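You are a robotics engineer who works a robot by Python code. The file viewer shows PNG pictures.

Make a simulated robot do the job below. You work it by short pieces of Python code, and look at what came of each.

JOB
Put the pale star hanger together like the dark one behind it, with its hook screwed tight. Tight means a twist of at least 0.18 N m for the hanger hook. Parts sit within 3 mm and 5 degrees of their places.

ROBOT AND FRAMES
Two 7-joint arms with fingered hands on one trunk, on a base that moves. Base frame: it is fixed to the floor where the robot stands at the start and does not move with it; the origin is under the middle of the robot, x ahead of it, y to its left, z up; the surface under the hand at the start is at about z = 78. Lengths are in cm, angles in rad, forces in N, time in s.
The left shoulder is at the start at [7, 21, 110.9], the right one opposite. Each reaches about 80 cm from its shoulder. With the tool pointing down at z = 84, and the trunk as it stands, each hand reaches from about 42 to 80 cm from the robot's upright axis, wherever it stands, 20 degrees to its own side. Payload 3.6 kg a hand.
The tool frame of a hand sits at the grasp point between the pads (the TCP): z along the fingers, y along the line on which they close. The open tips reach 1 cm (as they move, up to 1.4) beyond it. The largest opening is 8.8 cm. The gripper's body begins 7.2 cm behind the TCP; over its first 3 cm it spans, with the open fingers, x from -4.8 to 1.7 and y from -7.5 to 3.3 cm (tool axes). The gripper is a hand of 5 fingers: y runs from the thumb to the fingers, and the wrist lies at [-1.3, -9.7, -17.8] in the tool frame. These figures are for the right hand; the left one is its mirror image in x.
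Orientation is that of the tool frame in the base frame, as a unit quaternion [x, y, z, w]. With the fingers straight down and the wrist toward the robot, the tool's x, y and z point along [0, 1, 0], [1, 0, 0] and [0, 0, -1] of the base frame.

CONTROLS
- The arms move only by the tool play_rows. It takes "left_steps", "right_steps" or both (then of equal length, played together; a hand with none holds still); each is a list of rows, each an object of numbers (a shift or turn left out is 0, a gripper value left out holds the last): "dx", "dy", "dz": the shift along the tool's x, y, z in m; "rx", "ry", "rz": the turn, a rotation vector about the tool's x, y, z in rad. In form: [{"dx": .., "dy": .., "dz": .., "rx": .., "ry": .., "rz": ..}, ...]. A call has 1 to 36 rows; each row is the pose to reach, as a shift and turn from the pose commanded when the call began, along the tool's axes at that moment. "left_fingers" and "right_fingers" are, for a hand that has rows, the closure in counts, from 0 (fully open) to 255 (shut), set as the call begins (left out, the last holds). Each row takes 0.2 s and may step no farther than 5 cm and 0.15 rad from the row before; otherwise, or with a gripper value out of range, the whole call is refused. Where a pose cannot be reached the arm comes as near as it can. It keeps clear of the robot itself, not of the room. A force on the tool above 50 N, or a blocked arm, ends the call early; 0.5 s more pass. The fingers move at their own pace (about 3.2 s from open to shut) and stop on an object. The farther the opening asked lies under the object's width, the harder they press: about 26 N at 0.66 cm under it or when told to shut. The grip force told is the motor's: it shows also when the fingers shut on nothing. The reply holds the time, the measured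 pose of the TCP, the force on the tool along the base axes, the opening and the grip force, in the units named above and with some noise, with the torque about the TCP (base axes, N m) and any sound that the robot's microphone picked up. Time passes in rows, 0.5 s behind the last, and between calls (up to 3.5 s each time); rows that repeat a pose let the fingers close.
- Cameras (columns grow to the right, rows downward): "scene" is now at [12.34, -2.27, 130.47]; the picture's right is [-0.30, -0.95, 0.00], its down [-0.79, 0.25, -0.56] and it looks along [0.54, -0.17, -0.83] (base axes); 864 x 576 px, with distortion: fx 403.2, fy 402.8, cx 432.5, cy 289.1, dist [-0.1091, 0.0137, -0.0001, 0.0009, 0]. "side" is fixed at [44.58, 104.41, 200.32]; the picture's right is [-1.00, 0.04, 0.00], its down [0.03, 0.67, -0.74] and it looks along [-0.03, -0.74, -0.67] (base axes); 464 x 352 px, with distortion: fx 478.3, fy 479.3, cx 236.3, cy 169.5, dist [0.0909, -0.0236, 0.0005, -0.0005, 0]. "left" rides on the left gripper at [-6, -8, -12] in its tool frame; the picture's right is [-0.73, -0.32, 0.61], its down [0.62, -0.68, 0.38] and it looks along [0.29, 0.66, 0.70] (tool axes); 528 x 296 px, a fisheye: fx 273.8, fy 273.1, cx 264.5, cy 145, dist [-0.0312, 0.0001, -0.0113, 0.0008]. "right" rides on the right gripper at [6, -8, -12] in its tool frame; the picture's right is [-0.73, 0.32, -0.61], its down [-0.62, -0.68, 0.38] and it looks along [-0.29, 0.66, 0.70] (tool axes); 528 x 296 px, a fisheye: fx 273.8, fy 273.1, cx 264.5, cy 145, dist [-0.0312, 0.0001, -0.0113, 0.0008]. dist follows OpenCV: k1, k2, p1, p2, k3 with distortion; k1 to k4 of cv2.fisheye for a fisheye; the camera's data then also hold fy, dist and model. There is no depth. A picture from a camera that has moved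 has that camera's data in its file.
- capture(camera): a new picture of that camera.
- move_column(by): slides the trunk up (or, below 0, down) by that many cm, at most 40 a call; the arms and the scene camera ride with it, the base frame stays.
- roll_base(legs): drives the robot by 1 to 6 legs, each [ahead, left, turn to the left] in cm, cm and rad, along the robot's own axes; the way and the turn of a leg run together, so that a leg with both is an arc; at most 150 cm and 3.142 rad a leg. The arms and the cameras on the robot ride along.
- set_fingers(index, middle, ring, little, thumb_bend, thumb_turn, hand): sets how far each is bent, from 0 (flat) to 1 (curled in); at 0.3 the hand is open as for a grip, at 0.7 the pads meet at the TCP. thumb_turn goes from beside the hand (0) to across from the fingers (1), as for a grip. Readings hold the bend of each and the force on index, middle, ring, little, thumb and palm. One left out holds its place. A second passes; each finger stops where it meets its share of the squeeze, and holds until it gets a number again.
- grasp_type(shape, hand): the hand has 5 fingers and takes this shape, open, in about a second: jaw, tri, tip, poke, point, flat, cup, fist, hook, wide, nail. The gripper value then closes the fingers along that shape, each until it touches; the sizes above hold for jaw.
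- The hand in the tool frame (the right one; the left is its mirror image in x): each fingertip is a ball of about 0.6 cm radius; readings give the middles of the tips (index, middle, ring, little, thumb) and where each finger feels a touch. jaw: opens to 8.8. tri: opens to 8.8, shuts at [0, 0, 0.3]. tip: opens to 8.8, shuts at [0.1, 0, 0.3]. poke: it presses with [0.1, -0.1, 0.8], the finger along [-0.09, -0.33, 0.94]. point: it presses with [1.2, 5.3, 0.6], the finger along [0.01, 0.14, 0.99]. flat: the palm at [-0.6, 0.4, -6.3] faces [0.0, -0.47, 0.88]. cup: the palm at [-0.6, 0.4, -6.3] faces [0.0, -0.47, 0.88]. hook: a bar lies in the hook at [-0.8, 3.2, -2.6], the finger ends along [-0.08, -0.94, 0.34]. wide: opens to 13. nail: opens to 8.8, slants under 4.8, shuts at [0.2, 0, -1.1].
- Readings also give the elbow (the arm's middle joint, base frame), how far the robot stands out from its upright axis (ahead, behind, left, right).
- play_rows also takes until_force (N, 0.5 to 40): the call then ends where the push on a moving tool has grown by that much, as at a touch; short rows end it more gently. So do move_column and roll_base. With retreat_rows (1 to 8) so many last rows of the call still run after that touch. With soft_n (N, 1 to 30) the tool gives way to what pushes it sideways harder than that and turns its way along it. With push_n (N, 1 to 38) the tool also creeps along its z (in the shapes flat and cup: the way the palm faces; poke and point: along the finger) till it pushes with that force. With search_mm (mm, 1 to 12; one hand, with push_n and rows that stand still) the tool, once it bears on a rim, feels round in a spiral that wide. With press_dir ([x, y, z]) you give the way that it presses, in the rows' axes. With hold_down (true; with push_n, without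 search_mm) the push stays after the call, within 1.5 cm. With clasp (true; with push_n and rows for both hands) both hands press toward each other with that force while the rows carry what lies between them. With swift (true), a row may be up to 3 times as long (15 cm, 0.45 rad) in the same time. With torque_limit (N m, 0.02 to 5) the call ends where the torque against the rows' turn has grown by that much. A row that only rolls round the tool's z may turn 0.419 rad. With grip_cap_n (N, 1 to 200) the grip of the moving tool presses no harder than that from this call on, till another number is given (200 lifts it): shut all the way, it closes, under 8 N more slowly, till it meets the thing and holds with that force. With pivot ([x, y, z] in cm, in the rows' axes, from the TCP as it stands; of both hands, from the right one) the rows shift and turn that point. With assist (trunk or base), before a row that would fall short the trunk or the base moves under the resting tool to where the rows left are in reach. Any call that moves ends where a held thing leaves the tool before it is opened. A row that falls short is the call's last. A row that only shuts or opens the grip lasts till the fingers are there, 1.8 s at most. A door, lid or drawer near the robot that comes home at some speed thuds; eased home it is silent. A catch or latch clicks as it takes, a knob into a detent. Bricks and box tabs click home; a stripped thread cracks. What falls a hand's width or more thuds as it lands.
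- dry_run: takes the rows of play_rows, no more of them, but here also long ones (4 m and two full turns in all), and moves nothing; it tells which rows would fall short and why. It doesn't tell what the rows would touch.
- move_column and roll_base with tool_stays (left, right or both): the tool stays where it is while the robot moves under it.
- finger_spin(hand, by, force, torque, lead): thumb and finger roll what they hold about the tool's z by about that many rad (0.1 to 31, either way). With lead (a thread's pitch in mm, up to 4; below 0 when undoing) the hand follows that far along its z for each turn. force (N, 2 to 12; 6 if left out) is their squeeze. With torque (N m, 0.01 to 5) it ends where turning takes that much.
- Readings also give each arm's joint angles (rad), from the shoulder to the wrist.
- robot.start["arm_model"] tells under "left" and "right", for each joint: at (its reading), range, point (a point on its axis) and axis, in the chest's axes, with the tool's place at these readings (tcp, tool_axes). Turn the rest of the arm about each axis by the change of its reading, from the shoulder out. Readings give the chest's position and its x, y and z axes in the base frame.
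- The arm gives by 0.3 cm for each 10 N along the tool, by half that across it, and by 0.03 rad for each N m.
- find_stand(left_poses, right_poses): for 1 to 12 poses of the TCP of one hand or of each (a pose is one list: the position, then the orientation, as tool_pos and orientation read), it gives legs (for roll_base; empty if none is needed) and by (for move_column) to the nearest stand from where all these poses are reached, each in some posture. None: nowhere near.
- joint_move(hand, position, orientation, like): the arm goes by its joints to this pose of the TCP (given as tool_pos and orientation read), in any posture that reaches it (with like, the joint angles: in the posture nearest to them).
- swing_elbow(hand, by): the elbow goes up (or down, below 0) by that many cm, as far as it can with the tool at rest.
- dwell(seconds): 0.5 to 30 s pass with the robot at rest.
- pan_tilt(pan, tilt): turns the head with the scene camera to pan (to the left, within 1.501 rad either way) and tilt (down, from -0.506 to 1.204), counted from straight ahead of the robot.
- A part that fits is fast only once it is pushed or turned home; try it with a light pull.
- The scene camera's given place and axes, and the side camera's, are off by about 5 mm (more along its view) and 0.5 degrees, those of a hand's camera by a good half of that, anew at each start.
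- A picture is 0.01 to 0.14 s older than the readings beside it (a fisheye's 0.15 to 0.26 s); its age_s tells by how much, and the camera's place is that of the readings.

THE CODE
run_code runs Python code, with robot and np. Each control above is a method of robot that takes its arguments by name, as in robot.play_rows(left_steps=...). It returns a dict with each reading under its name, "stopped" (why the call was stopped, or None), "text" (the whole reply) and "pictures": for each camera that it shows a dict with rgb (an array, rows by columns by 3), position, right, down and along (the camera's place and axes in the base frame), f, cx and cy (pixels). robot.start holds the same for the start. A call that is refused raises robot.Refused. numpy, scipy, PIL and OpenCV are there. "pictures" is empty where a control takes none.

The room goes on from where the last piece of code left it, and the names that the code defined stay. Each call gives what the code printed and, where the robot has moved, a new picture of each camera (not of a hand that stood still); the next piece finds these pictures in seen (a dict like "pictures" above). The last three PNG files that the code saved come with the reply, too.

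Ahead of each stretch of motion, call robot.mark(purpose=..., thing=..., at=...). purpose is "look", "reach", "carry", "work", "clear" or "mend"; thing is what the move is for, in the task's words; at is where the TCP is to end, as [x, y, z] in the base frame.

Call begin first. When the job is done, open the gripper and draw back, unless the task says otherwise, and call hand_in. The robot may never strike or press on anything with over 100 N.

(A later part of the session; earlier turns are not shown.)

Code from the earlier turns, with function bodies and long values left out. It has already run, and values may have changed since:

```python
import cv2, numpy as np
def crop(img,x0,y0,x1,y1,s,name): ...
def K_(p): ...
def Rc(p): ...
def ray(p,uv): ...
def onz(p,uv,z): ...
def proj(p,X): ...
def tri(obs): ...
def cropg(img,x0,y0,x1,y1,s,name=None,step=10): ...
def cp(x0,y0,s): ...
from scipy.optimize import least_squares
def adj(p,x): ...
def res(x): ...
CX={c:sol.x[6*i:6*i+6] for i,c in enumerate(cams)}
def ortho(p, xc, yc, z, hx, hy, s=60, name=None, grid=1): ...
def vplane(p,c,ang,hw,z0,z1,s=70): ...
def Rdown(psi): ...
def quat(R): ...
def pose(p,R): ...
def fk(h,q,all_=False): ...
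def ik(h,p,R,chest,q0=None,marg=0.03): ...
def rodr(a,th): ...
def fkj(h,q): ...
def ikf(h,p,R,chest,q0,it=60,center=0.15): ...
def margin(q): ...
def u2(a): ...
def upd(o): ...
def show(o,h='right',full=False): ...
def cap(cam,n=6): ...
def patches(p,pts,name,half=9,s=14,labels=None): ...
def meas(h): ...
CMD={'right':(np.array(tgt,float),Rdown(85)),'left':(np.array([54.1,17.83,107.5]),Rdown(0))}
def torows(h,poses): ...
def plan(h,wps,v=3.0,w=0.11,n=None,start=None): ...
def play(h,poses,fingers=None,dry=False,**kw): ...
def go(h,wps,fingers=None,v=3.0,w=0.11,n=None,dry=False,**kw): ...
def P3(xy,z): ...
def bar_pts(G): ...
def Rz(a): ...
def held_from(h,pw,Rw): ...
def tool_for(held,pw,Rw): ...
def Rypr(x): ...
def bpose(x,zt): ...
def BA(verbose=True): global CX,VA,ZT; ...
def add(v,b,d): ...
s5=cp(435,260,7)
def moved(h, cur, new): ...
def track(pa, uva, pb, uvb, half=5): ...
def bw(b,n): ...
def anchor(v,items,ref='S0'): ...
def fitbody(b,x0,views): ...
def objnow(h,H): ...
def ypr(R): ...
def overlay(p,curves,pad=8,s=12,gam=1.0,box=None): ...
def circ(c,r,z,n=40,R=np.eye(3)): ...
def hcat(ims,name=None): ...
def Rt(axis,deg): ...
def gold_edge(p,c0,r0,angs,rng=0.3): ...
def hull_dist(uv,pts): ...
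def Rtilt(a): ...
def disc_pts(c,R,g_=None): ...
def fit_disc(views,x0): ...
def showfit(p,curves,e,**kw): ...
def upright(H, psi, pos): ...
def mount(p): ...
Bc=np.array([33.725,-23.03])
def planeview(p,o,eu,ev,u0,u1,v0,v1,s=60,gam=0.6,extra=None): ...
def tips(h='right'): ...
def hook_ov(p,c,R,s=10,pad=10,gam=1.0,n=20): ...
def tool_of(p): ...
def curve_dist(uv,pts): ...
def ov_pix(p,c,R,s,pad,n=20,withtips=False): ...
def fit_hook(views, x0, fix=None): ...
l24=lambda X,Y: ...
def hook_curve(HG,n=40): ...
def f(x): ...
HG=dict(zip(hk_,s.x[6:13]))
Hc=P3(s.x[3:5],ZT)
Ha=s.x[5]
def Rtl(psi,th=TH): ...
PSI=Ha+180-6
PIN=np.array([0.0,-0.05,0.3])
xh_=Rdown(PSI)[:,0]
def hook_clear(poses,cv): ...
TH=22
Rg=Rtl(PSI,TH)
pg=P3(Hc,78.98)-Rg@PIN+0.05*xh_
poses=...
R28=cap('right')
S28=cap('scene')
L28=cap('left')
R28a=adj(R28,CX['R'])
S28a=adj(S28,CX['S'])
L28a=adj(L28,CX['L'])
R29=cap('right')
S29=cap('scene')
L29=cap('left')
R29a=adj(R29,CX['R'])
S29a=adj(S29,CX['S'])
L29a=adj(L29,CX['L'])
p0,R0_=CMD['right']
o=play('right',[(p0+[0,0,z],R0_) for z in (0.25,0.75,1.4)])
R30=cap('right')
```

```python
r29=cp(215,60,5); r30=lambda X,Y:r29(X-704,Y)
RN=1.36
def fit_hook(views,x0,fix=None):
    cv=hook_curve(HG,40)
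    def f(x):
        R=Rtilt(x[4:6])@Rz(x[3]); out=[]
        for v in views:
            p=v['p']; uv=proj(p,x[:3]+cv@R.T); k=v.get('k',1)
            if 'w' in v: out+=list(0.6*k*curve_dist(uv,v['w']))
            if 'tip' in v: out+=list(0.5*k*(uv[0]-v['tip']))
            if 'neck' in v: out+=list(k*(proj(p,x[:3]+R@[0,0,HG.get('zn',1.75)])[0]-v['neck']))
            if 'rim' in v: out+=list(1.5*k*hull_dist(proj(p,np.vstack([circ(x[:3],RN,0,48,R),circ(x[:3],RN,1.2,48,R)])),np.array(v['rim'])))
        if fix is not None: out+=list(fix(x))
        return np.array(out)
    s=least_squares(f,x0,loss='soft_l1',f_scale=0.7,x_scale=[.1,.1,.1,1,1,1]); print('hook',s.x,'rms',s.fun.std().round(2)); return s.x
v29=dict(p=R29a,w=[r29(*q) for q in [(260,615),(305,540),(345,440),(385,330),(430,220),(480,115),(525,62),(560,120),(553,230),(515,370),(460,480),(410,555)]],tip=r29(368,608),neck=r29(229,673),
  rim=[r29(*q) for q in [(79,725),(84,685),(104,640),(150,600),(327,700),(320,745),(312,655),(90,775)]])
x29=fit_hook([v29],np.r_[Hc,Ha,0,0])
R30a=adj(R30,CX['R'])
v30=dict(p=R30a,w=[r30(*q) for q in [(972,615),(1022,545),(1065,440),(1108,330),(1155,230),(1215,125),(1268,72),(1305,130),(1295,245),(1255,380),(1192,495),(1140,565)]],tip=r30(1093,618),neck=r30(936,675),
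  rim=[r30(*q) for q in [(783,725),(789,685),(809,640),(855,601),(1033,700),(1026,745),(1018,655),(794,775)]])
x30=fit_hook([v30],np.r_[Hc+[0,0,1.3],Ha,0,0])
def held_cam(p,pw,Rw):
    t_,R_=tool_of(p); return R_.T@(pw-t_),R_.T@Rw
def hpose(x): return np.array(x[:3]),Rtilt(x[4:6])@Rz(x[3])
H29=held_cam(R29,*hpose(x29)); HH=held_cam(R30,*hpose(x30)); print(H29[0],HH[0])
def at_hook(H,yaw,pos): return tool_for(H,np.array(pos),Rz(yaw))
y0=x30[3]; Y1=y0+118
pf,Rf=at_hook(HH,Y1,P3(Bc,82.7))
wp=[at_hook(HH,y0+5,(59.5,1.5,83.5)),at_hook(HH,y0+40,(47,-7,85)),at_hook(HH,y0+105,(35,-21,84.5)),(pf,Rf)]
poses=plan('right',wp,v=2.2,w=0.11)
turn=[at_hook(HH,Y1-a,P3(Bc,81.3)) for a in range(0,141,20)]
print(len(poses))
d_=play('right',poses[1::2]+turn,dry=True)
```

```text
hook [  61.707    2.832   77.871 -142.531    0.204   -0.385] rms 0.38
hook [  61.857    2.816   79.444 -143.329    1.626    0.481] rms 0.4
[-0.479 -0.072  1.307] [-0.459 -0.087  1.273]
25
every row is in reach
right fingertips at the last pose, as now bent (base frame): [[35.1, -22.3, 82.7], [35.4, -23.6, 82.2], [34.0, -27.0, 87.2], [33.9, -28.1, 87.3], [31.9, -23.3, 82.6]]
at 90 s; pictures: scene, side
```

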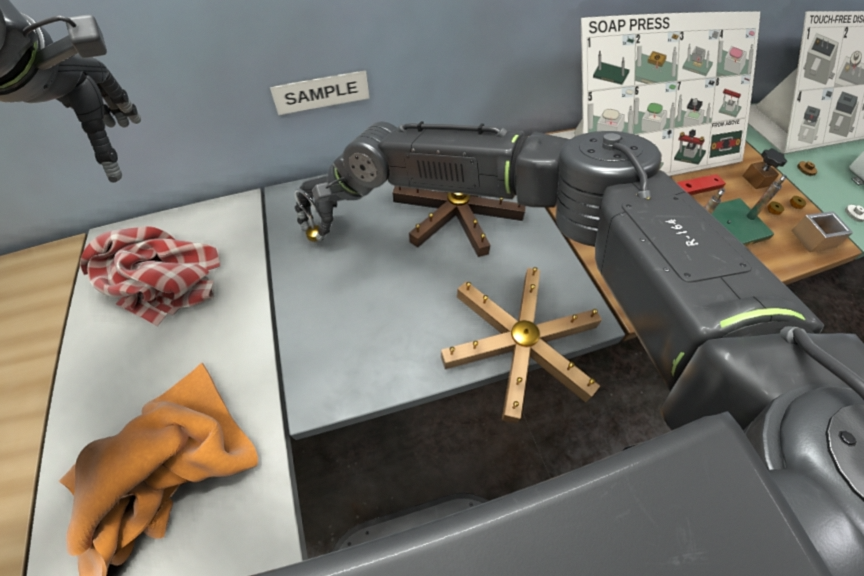

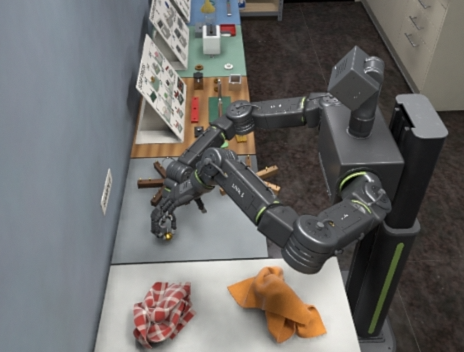

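```python
for add_ in (140,130,118):
    Y1=y0+add_
    pf,Rf=at_hook(HH,Y1,P3(Bc,82.6))
    wp=[at_hook(HH,y0+5,(59.5,1.5,83.5)),at_hook(HH,y0+45,(47,-7,85)),at_hook(HH,Y1-14,(35,-21,84.5)),(pf,Rf)]
    poses=plan('right',wp,v=2.2,w=0.11)
    turn=[at_hook(HH,a,P3(Bc,81.3)) for a in np.linspace(Y1,y0-20,9)]
    d_=play('right',poses[1::2]+turn,dry=True)
    if d_['text'].startswith('every'): break
print(add_)
o=play('right',poses); show(o)
R31=cap('right',2); R31=cap('right'); S31=cap('scene')
cropg(255*(R31['f32']/255)**0.7,0,0,400,296,3.5 and 4,'a.png',20)
cropg(255*(S31['f32']/255)**0.8,435,260,610,425,7,'b.png',10)
hcat([cropg(255*(p['f32']/255)**0.8,215,60,355,260,5) for p in (R30,R31)],'c.png')
```

```text
every row is in reach
right fingertips at the last pose, as now bent (base frame): [[35.1, -22.2, 82.7], [35.4, -23.6, 82.2], [34.1, -27.0, 87.2], [34.1, -28.1, 87.3], [31.9, -23.4, 82.6]]
140
rows 28 err [-0.096 -0.053  0.168] [0.076 0.469 0.064]
t 96.6 stopped: None
  tool_pos [33.53, -23.05, 84.12]
  orientation [-0.621, 0.764, -0.113, -0.136]
  contact_force [-0.3, -0.3, -0.7]
  moment [0.02, -0.02, 0.01]
  width 2.11
  gripper_force 7.7
  bend [0.63, 0.62, 1.0, 1.0, 0.59, 1.0]
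  finger forces [2.9, 3.9, 0.0, 0.0, 6.9, 0.0]
  fingertips [[0.7, 1.42, 0.29], [-0.82, 1.6, 0.34], [-2.09, -0.34, -5.51], [-3.04, -0.57, -5.91], [-0.01, -1.91, 0.27]]
  joint angles [1.955, 0.627, -2.424, 1.937, 2.232, -1.412, -1.915]
  chest [0.29, 0.05, 110.75]
  * right_touch [[0.63, 1.09, 0.24], [-0.63, 1.17, 0.35], None, None, [-0.1, -1.33, 0.26]]
  * right joints allow a turn about the tool's z of [1.92, -0.175]
at 97 s; pictures: scene, right, side, a.png, b.png, c.png
```

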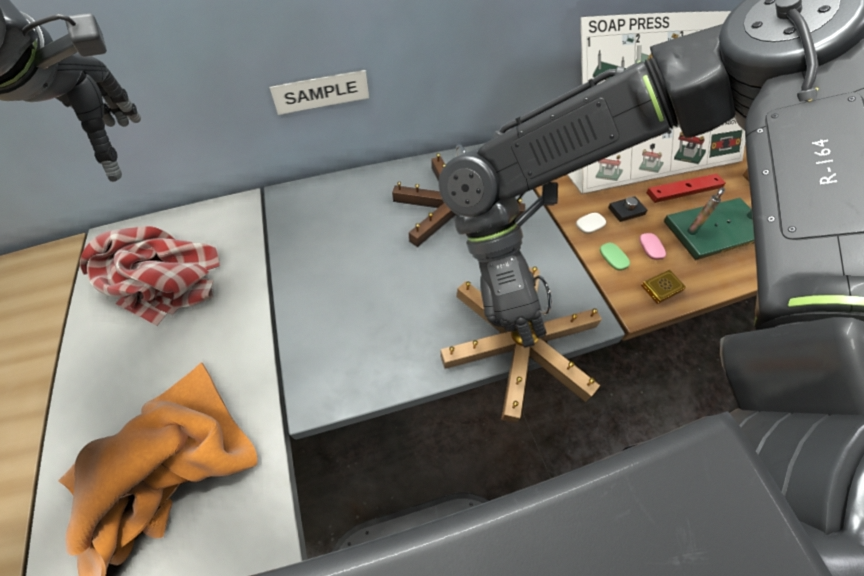

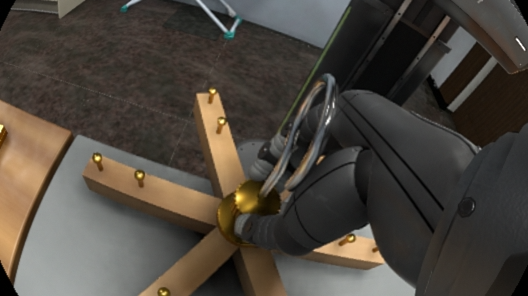

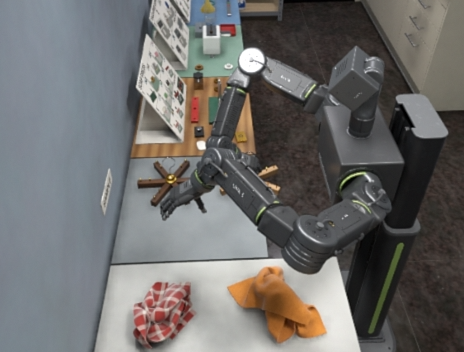

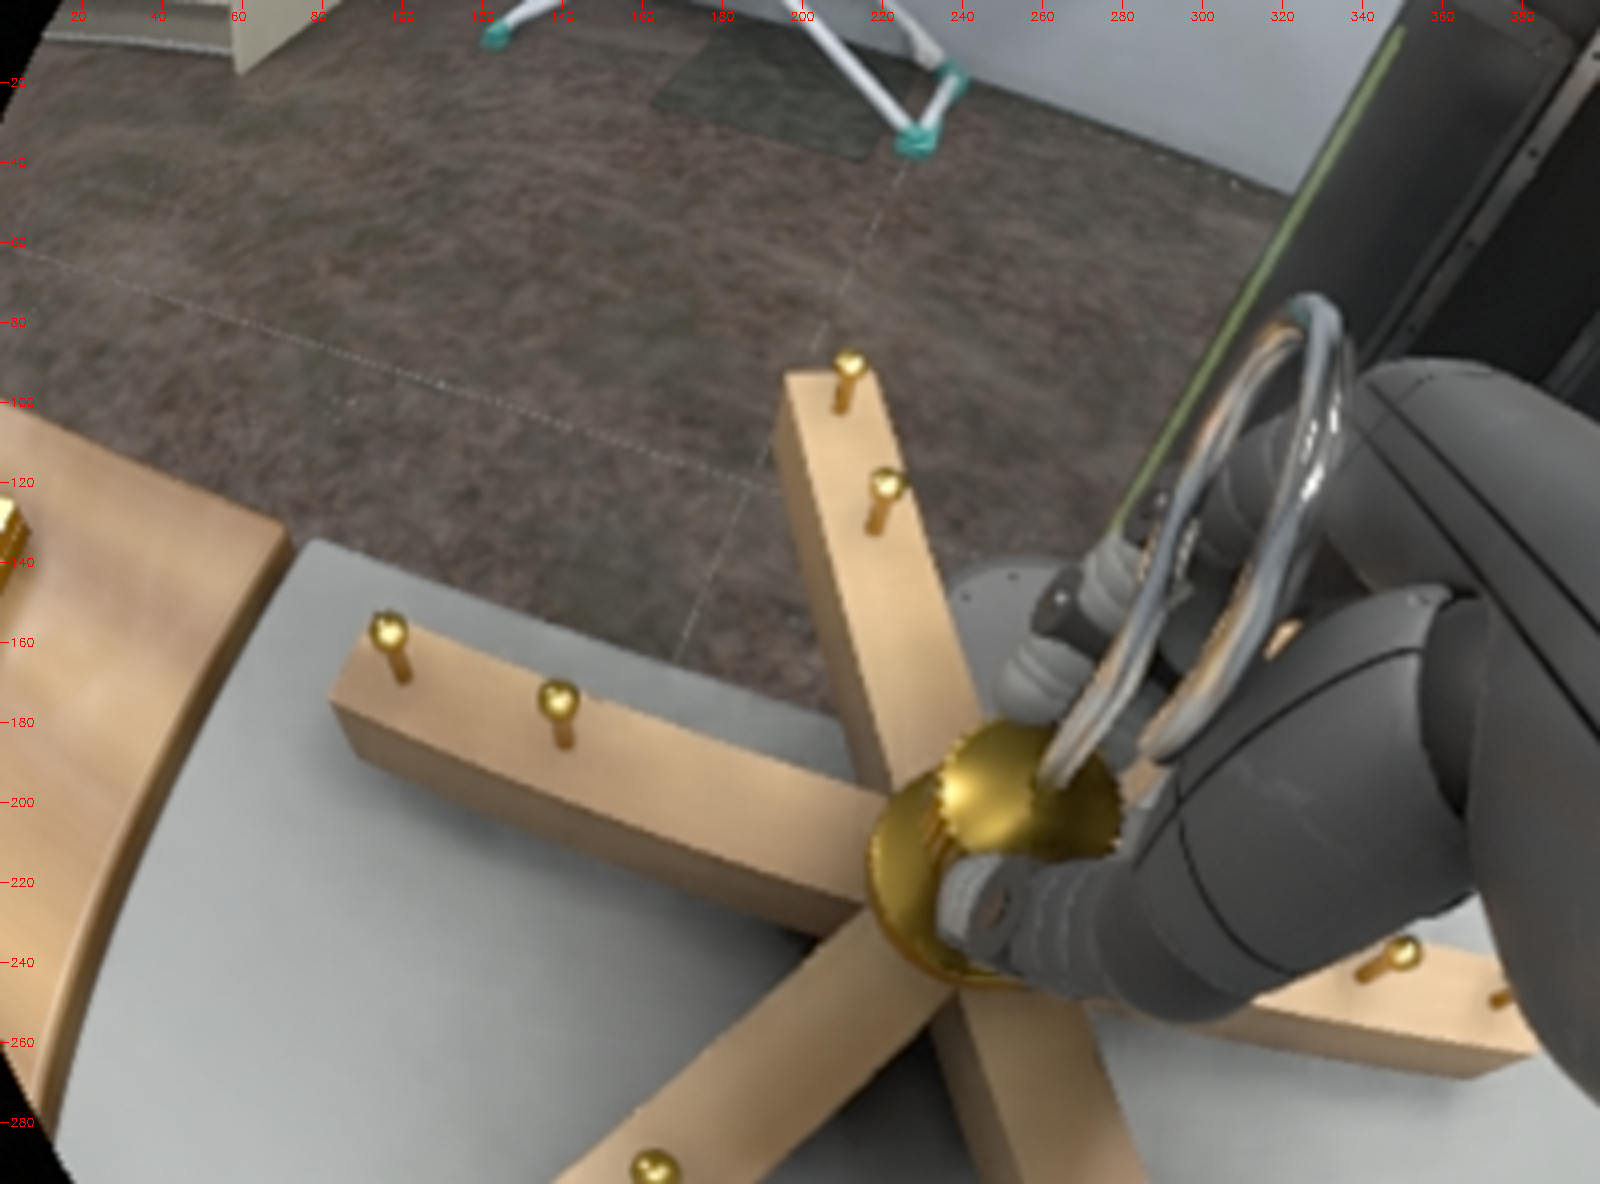

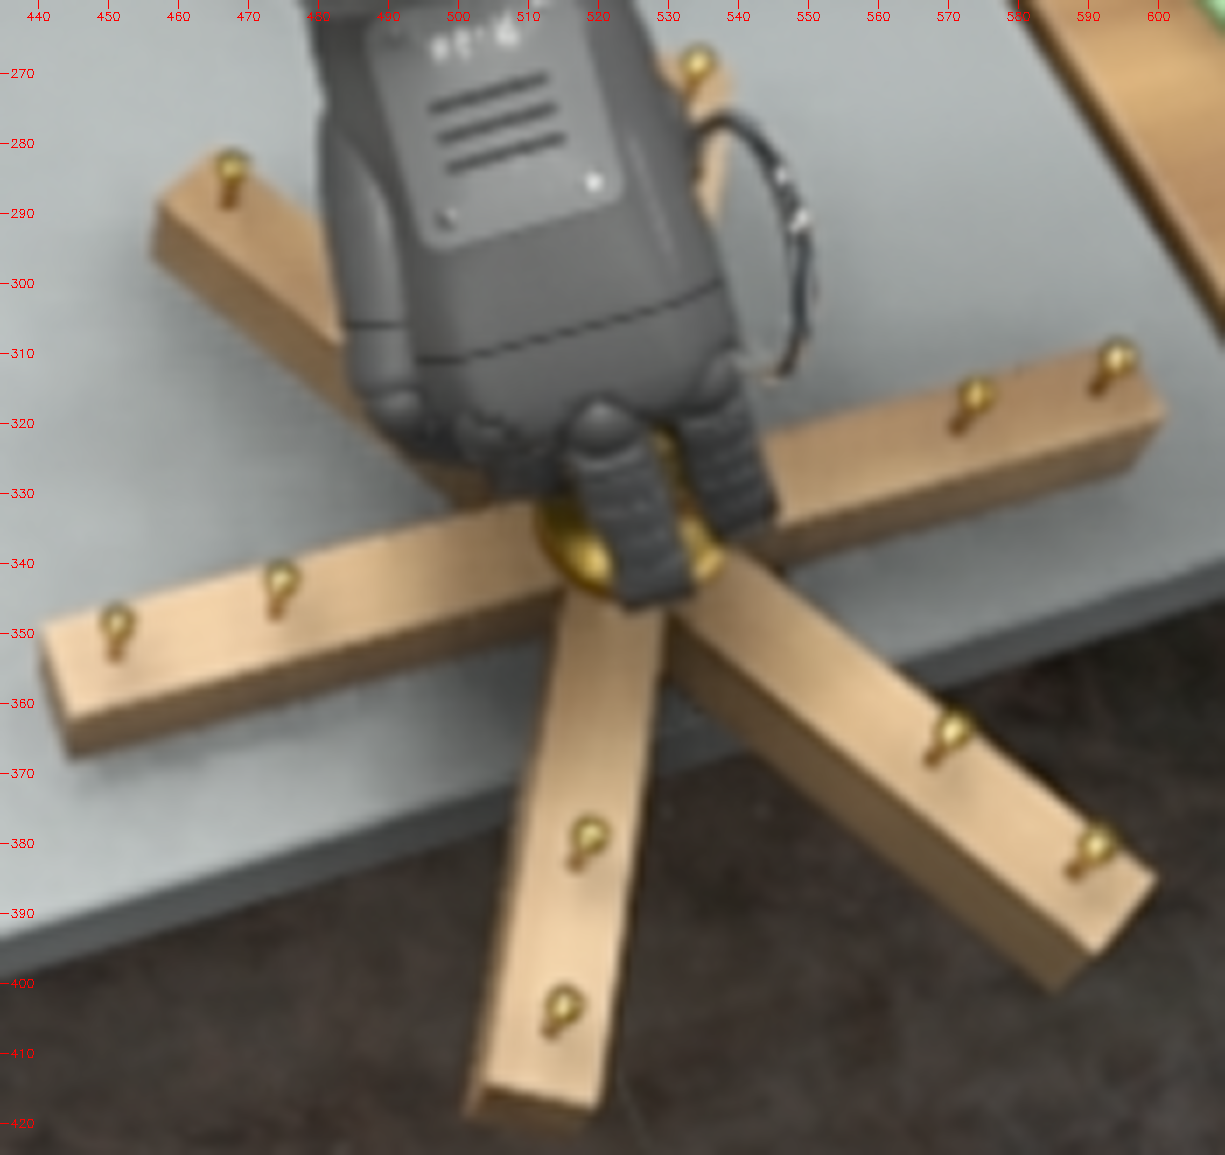

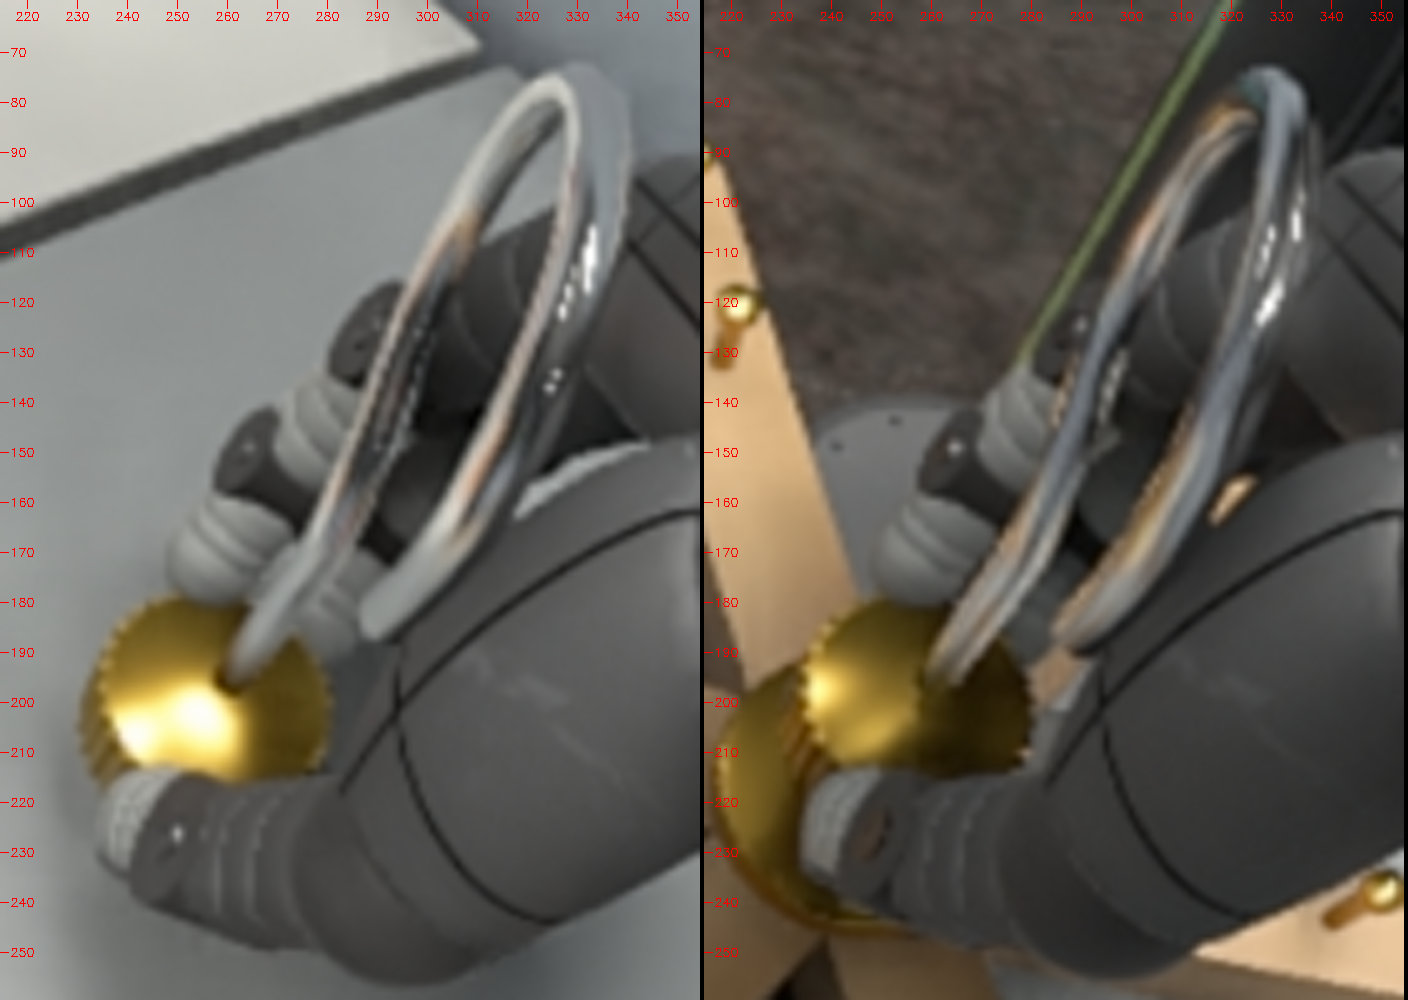

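```python
r31=cp(0,0,4)
def regcam(p,c,obs):
    X=np.array([bw(b,n) for b,n in obs]); uv=np.array(list(obs.values()))
    s=least_squares(lambda x:np.r_[((proj(adj(p,CX[c]+x),X)-uv)/0.25).ravel(),x[:3]/0.08,x[3:]/0.003],np.zeros(6),x_scale=[.1]*3+[.003]*3)
    print(c,'reg',s.x[:3],s.x[3:]*1000,'max px',(np.abs(s.fun[:-6]).max()*0.25).round(2)); return adj(p,CX[c]+s.x)
R31a=regcam(R31,'R',{('T5','4'):r31(849,364),('T5','3'):r31(887,484),('B2','4'):r31(388,631),('B2','3'):r31(558,700),('B2','2'):r31(1403,953),('M6','2'):r31(655,1173)})
S31a=regcam(S31,'S',{('B2','1'):s5(117,623),('B2','2'):s5(281,579),('B2','3'):s5(977,396),('B2','4'):s5(1119,357),('M6','1'):s5(698,63),('M6','3'):s5(589,835),('M6','4'):s5(564,1005),('T5','1'):s5(231,167),('T5','3'):s5(953,731),('T5','4'):s5(1097,845)})
v31=dict(p=R31a,w=[r30(*q) for q in [(978,618),(1030,545),(1068,440),(1110,330),(1152,232),(1210,135),(1262,80),(1292,130),(1286,245),(1245,380),(1185,495),(1135,572)]],tip=r30(1083,626),neck=r30(936,680),
  rim=[r30(*q) for q in [(785,725),(809,642),(855,602),(1033,700),(1027,745),(1018,657)]])
vs31=dict(p=S31a,w=[s5(*q) for q in [(700,128),(722,118),(755,137),(783,177),(800,220),(803,270),(800,325),(787,370),(750,365)]],k=2)
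x31=fit_hook([v31],np.r_[Bc,82.6,Y1,0,0])
x31b=fit_hook([v31,vs31],x31)
print(Y1,Bc,held_cam(R31,*hpose(x31))[0])
```

```text
R reg [ 0.008  0.056 -0.071] [2.778 3.059 2.208] max px 0.43
S reg [0.004 0.027 0.046] [-0.704 -0.506  0.282] max px 0.29
hook [ 33.741 -23.138  82.602  -3.688   0.501   0.75 ] rms 0.45
hook [ 33.707 -23.125  82.547  -3.546   0.43    0.638] rms 0.51
-3.3294087583404917 [ 33.725 -23.03 ] [-0.541 -0.173  1.351]
at 97 s; pictures: none, as the robot has not moved
```

```python
xx=(x31+x31b)/2; cur=hpose(xx)
poses=[moved('right',cur,(P3(Bc,z),Rz(xx[3]-1.5))) for z in (82.3,82.05,81.9,81.75,81.6,81.45,81.3,81.15)]
o=play('right',poses,until_force=2); show(o)
R32=cap('right',2); R32=cap('right'); S32=cap('scene')
print(tool_of(R32)[0]-tool_of(R31)[0])
cropg(255*(R32['f32']/255)**0.7,0,0,400,296,4,'a.png',20)
hcat([cropg(255*(p['f32']/255)**0.8,215,60,355,260,5) for p in (R31,R32)],'c.png')
```

```text
rows 8 err [-0.014 -0.049  0.375] [0.091 0.158 0.337]
t 98.9 stopped: stopped in row 8 (right hand): the force on the tool changed by as much as was asked; the commanded pose now lies on the row's line, as far along as the tool got
  tool_pos [33.6, -22.93, 82.9]
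  orientation [-0.611, 0.771, -0.12, -0.133]
  contact_force [0.0, 0.0, -1.2]
  moment [0.01, -0.02, 0.02]
  width 2.11
  gripper_force 7.7
  bend [0.63, 0.62, 1.0, 1.0, 0.59, 1.0]
  finger forces [3.1, 3.6, 0.0, 0.0, 7.0, 0.0]
  fingertips [[0.7, 1.42, 0.29], [-0.81, 1.5, 0.27], [-2.09, -0.34, -5.51], [-3.04, -0.57, -5.91], [-0.01, -1.91, 0.27]]
  joint angles [1.937, 0.609, -2.442, 1.932, 2.22, -1.368, -1.89]
  chest [0.39, 0.05, 110.85]
  * right_touch [[0.63, 1.13, 0.19], [-0.54, 1.24, 0.41], None, None, [-0.09, -1.51, 0.3]]
  * right joints allow a turn about the tool's z of [1.92, -0.349]
  * stopped in row 8 (right hand) the force on the tool changed by as much as was asked; the commanded pose now lies on the row's line, as far along as the tool got
[ 0.046  0.235 -1.034]
at 99 s; pictures: scene, right, side, a.png, c.png
```

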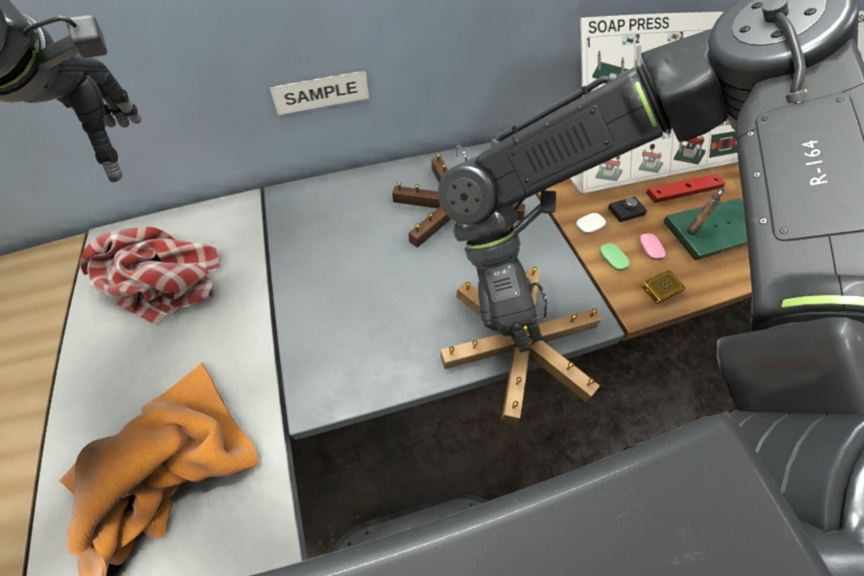

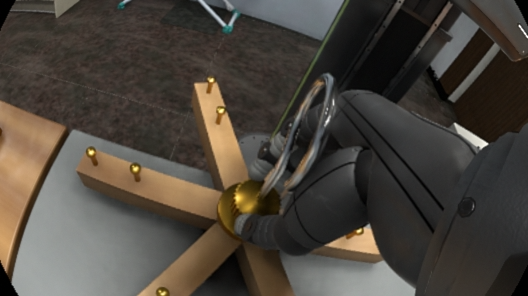

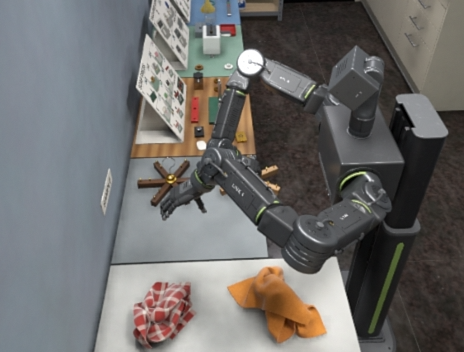

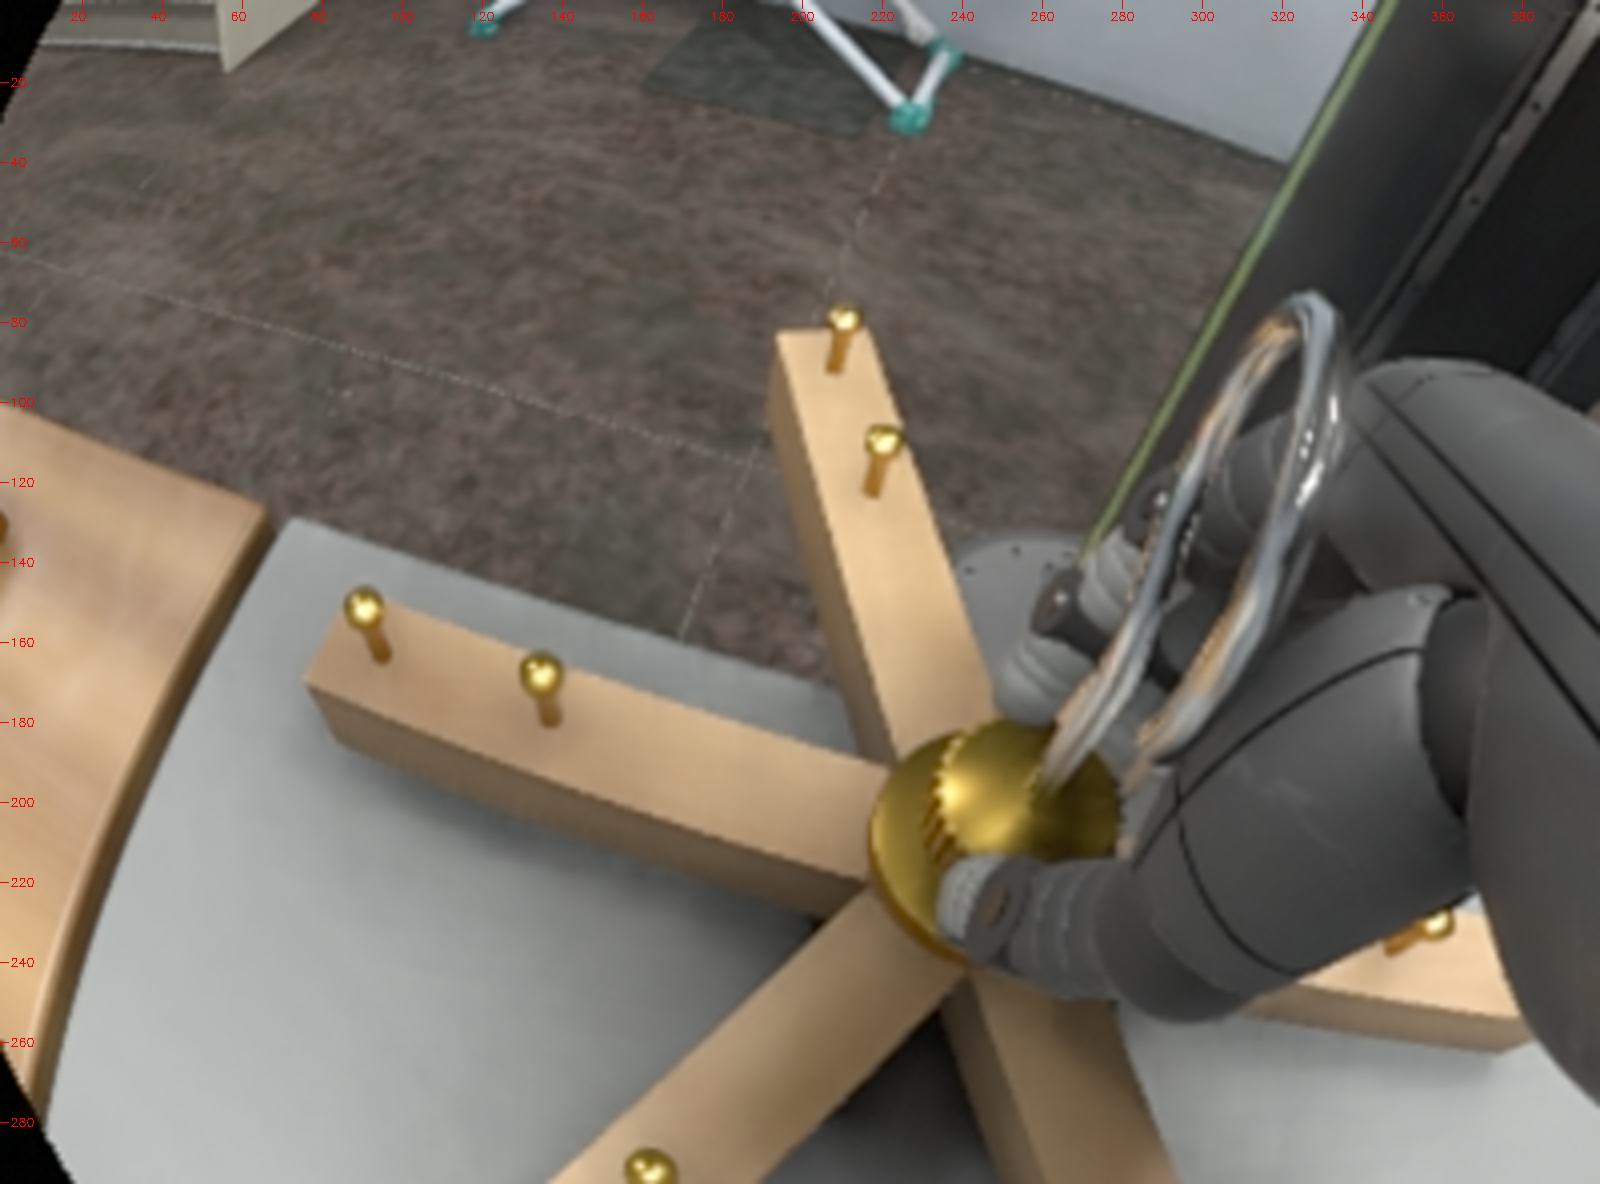

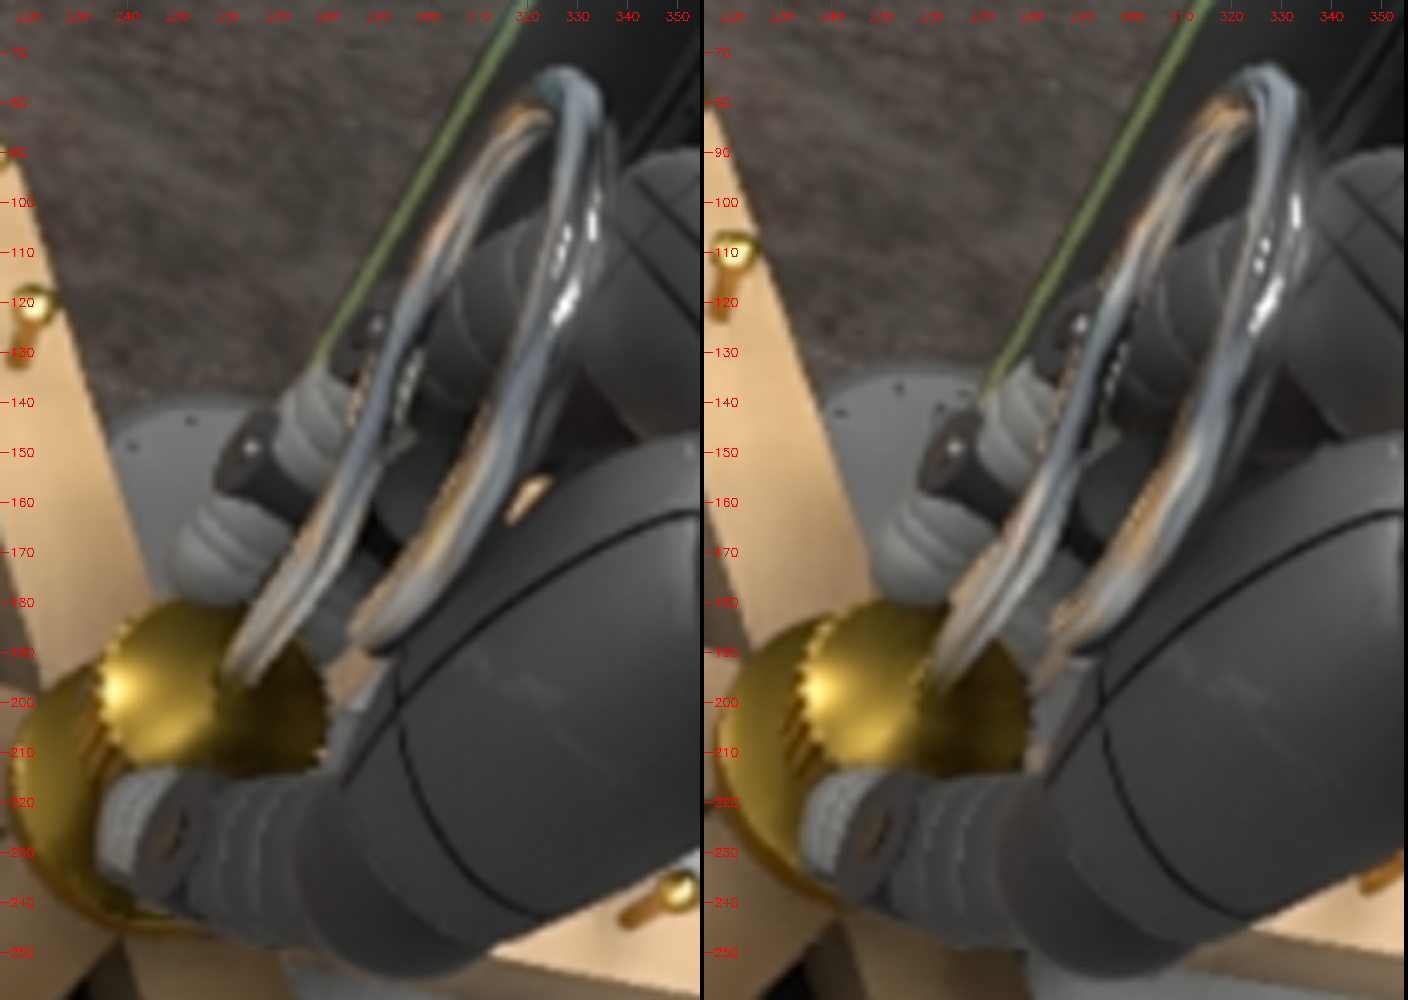

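```python
R32a=regcam(R32,'R',{('T5','4'):r31(844,320),('T5','3'):r31(884,441),('B2','4'):r31(364,606),('B2','3'):r31(541,674),('B2','2'):r31(1436,921),('M6','2'):r31(651,1173)})
v32=dict(v31,p=R32a)
for k in ('w','rim'): v32[k]=[np.array(q)+[-0.2,-0.1] for q in v31[k]]
x32=fit_hook([v32],np.r_[Bc,81.5,Y1,0,0])
HH=held_cam(R32,*hpose(fit_hook([dict(v32,p=adj(R32,CX['R']))],x32))); print(HH[0])
robot.mark(purpose='work',thing='hanger hook',at=[float(Bc[0]),float(Bc[1]),82.8])
p0,R0_=CMD['right']; c0=p0+R0_@HH[0]; Ro=R0_@HH[1]; print(c0,ypr(Ro))
yaw0=ypr(Ro)[0]
def ease(n): u=np.arange(1,n+1)/n; return 0.5*u+0.5*(3*u**2-2*u**3)
poses=[at_hook(HH,yaw0-155*s_,c0) for s_ in ease(25)]
d_=play('right',poses,dry=True)
if d_['text'].startswith('every') and np.linalg.norm(x32[:2]-Bc)<0.2:
    o=play('right',poses,push_n=2.5,press_dir=[float(v) for v in R0_.T@[0,0,-1]]); show(o)
    R33=cap('right',2); R33=cap('right'); S33=cap('scene')
    cropg(255*(R33['f32']/255)**0.7,0,0,400,296,4,'a.png',20)
    cropg(255*(S33['f32']/255)**0.8,435,260,610,425,7,'b.png',10)
    hcat([cropg(255*(p['f32']/255)**0.8,215,60,355,260,5) for p in (R32,R33)],'c.png')
```

```text
R reg [-0.041  0.043  0.011] [ 1.479  5.113 -0.737] max px 0.44
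hook [ 33.741 -23.016  81.496  -4.789  -0.316  -0.331] rms 0.46
hook [ 33.675 -22.915  81.572  -4.895  -0.072  -0.176] rms 0.46
[-0.516 -0.035  1.357]
[ 33.671 -22.943  81.449] [-5.14  -0.193 -0.056]
every row is in reach
right fingertips at the last pose, as now bent (base frame): [[34.9, -22.0, 82.8], [35.3, -23.3, 82.3], [34.3, -26.9, 87.3], [34.3, -28.0, 87.4], [31.8, -23.3, 82.8]]
rows 25 err [-0.025 -0.205 -0.08 ] [-0.04   0.069  0.017]
t 104.5 stopped: None
  tool_pos [33.71, -23.13, 82.82]
  orientation [0.623, 0.762, 0.104, -0.146]
  contact_force [-1.9, -0.4, 3.3]
  moment [0.03, 0.04, 0.01]
  width 2.18
  gripper_force 8.1
  bend [0.62, 0.62, 1.0, 1.0, 0.59, 1.0]
  finger forces [3.1, 4.3, 0.0, 0.0, 9.2, 0.0]
  fingertips [[0.66, 1.51, 0.27], [-0.76, 1.53, 0.26], [-2.09, -0.34, -5.51], [-3.04, -0.57, -5.91], [0.03, -1.78, 0.21]]
  joint angles [2.089, 1.728, -2.576, 2.487, 0.909, -0.658, 0.894]
  chest [0.17, -0.03, 110.88]
  * right_touch [[0.5, 1.08, 0.3], [-0.6, 1.21, 0.26], None, None, [-0.02, -1.42, 0.34]]
  * right joints allow a turn about the tool's z of [0.0, -0.175]
at 104 s; pictures: scene, right, side, a.png, b.png, c.png
```

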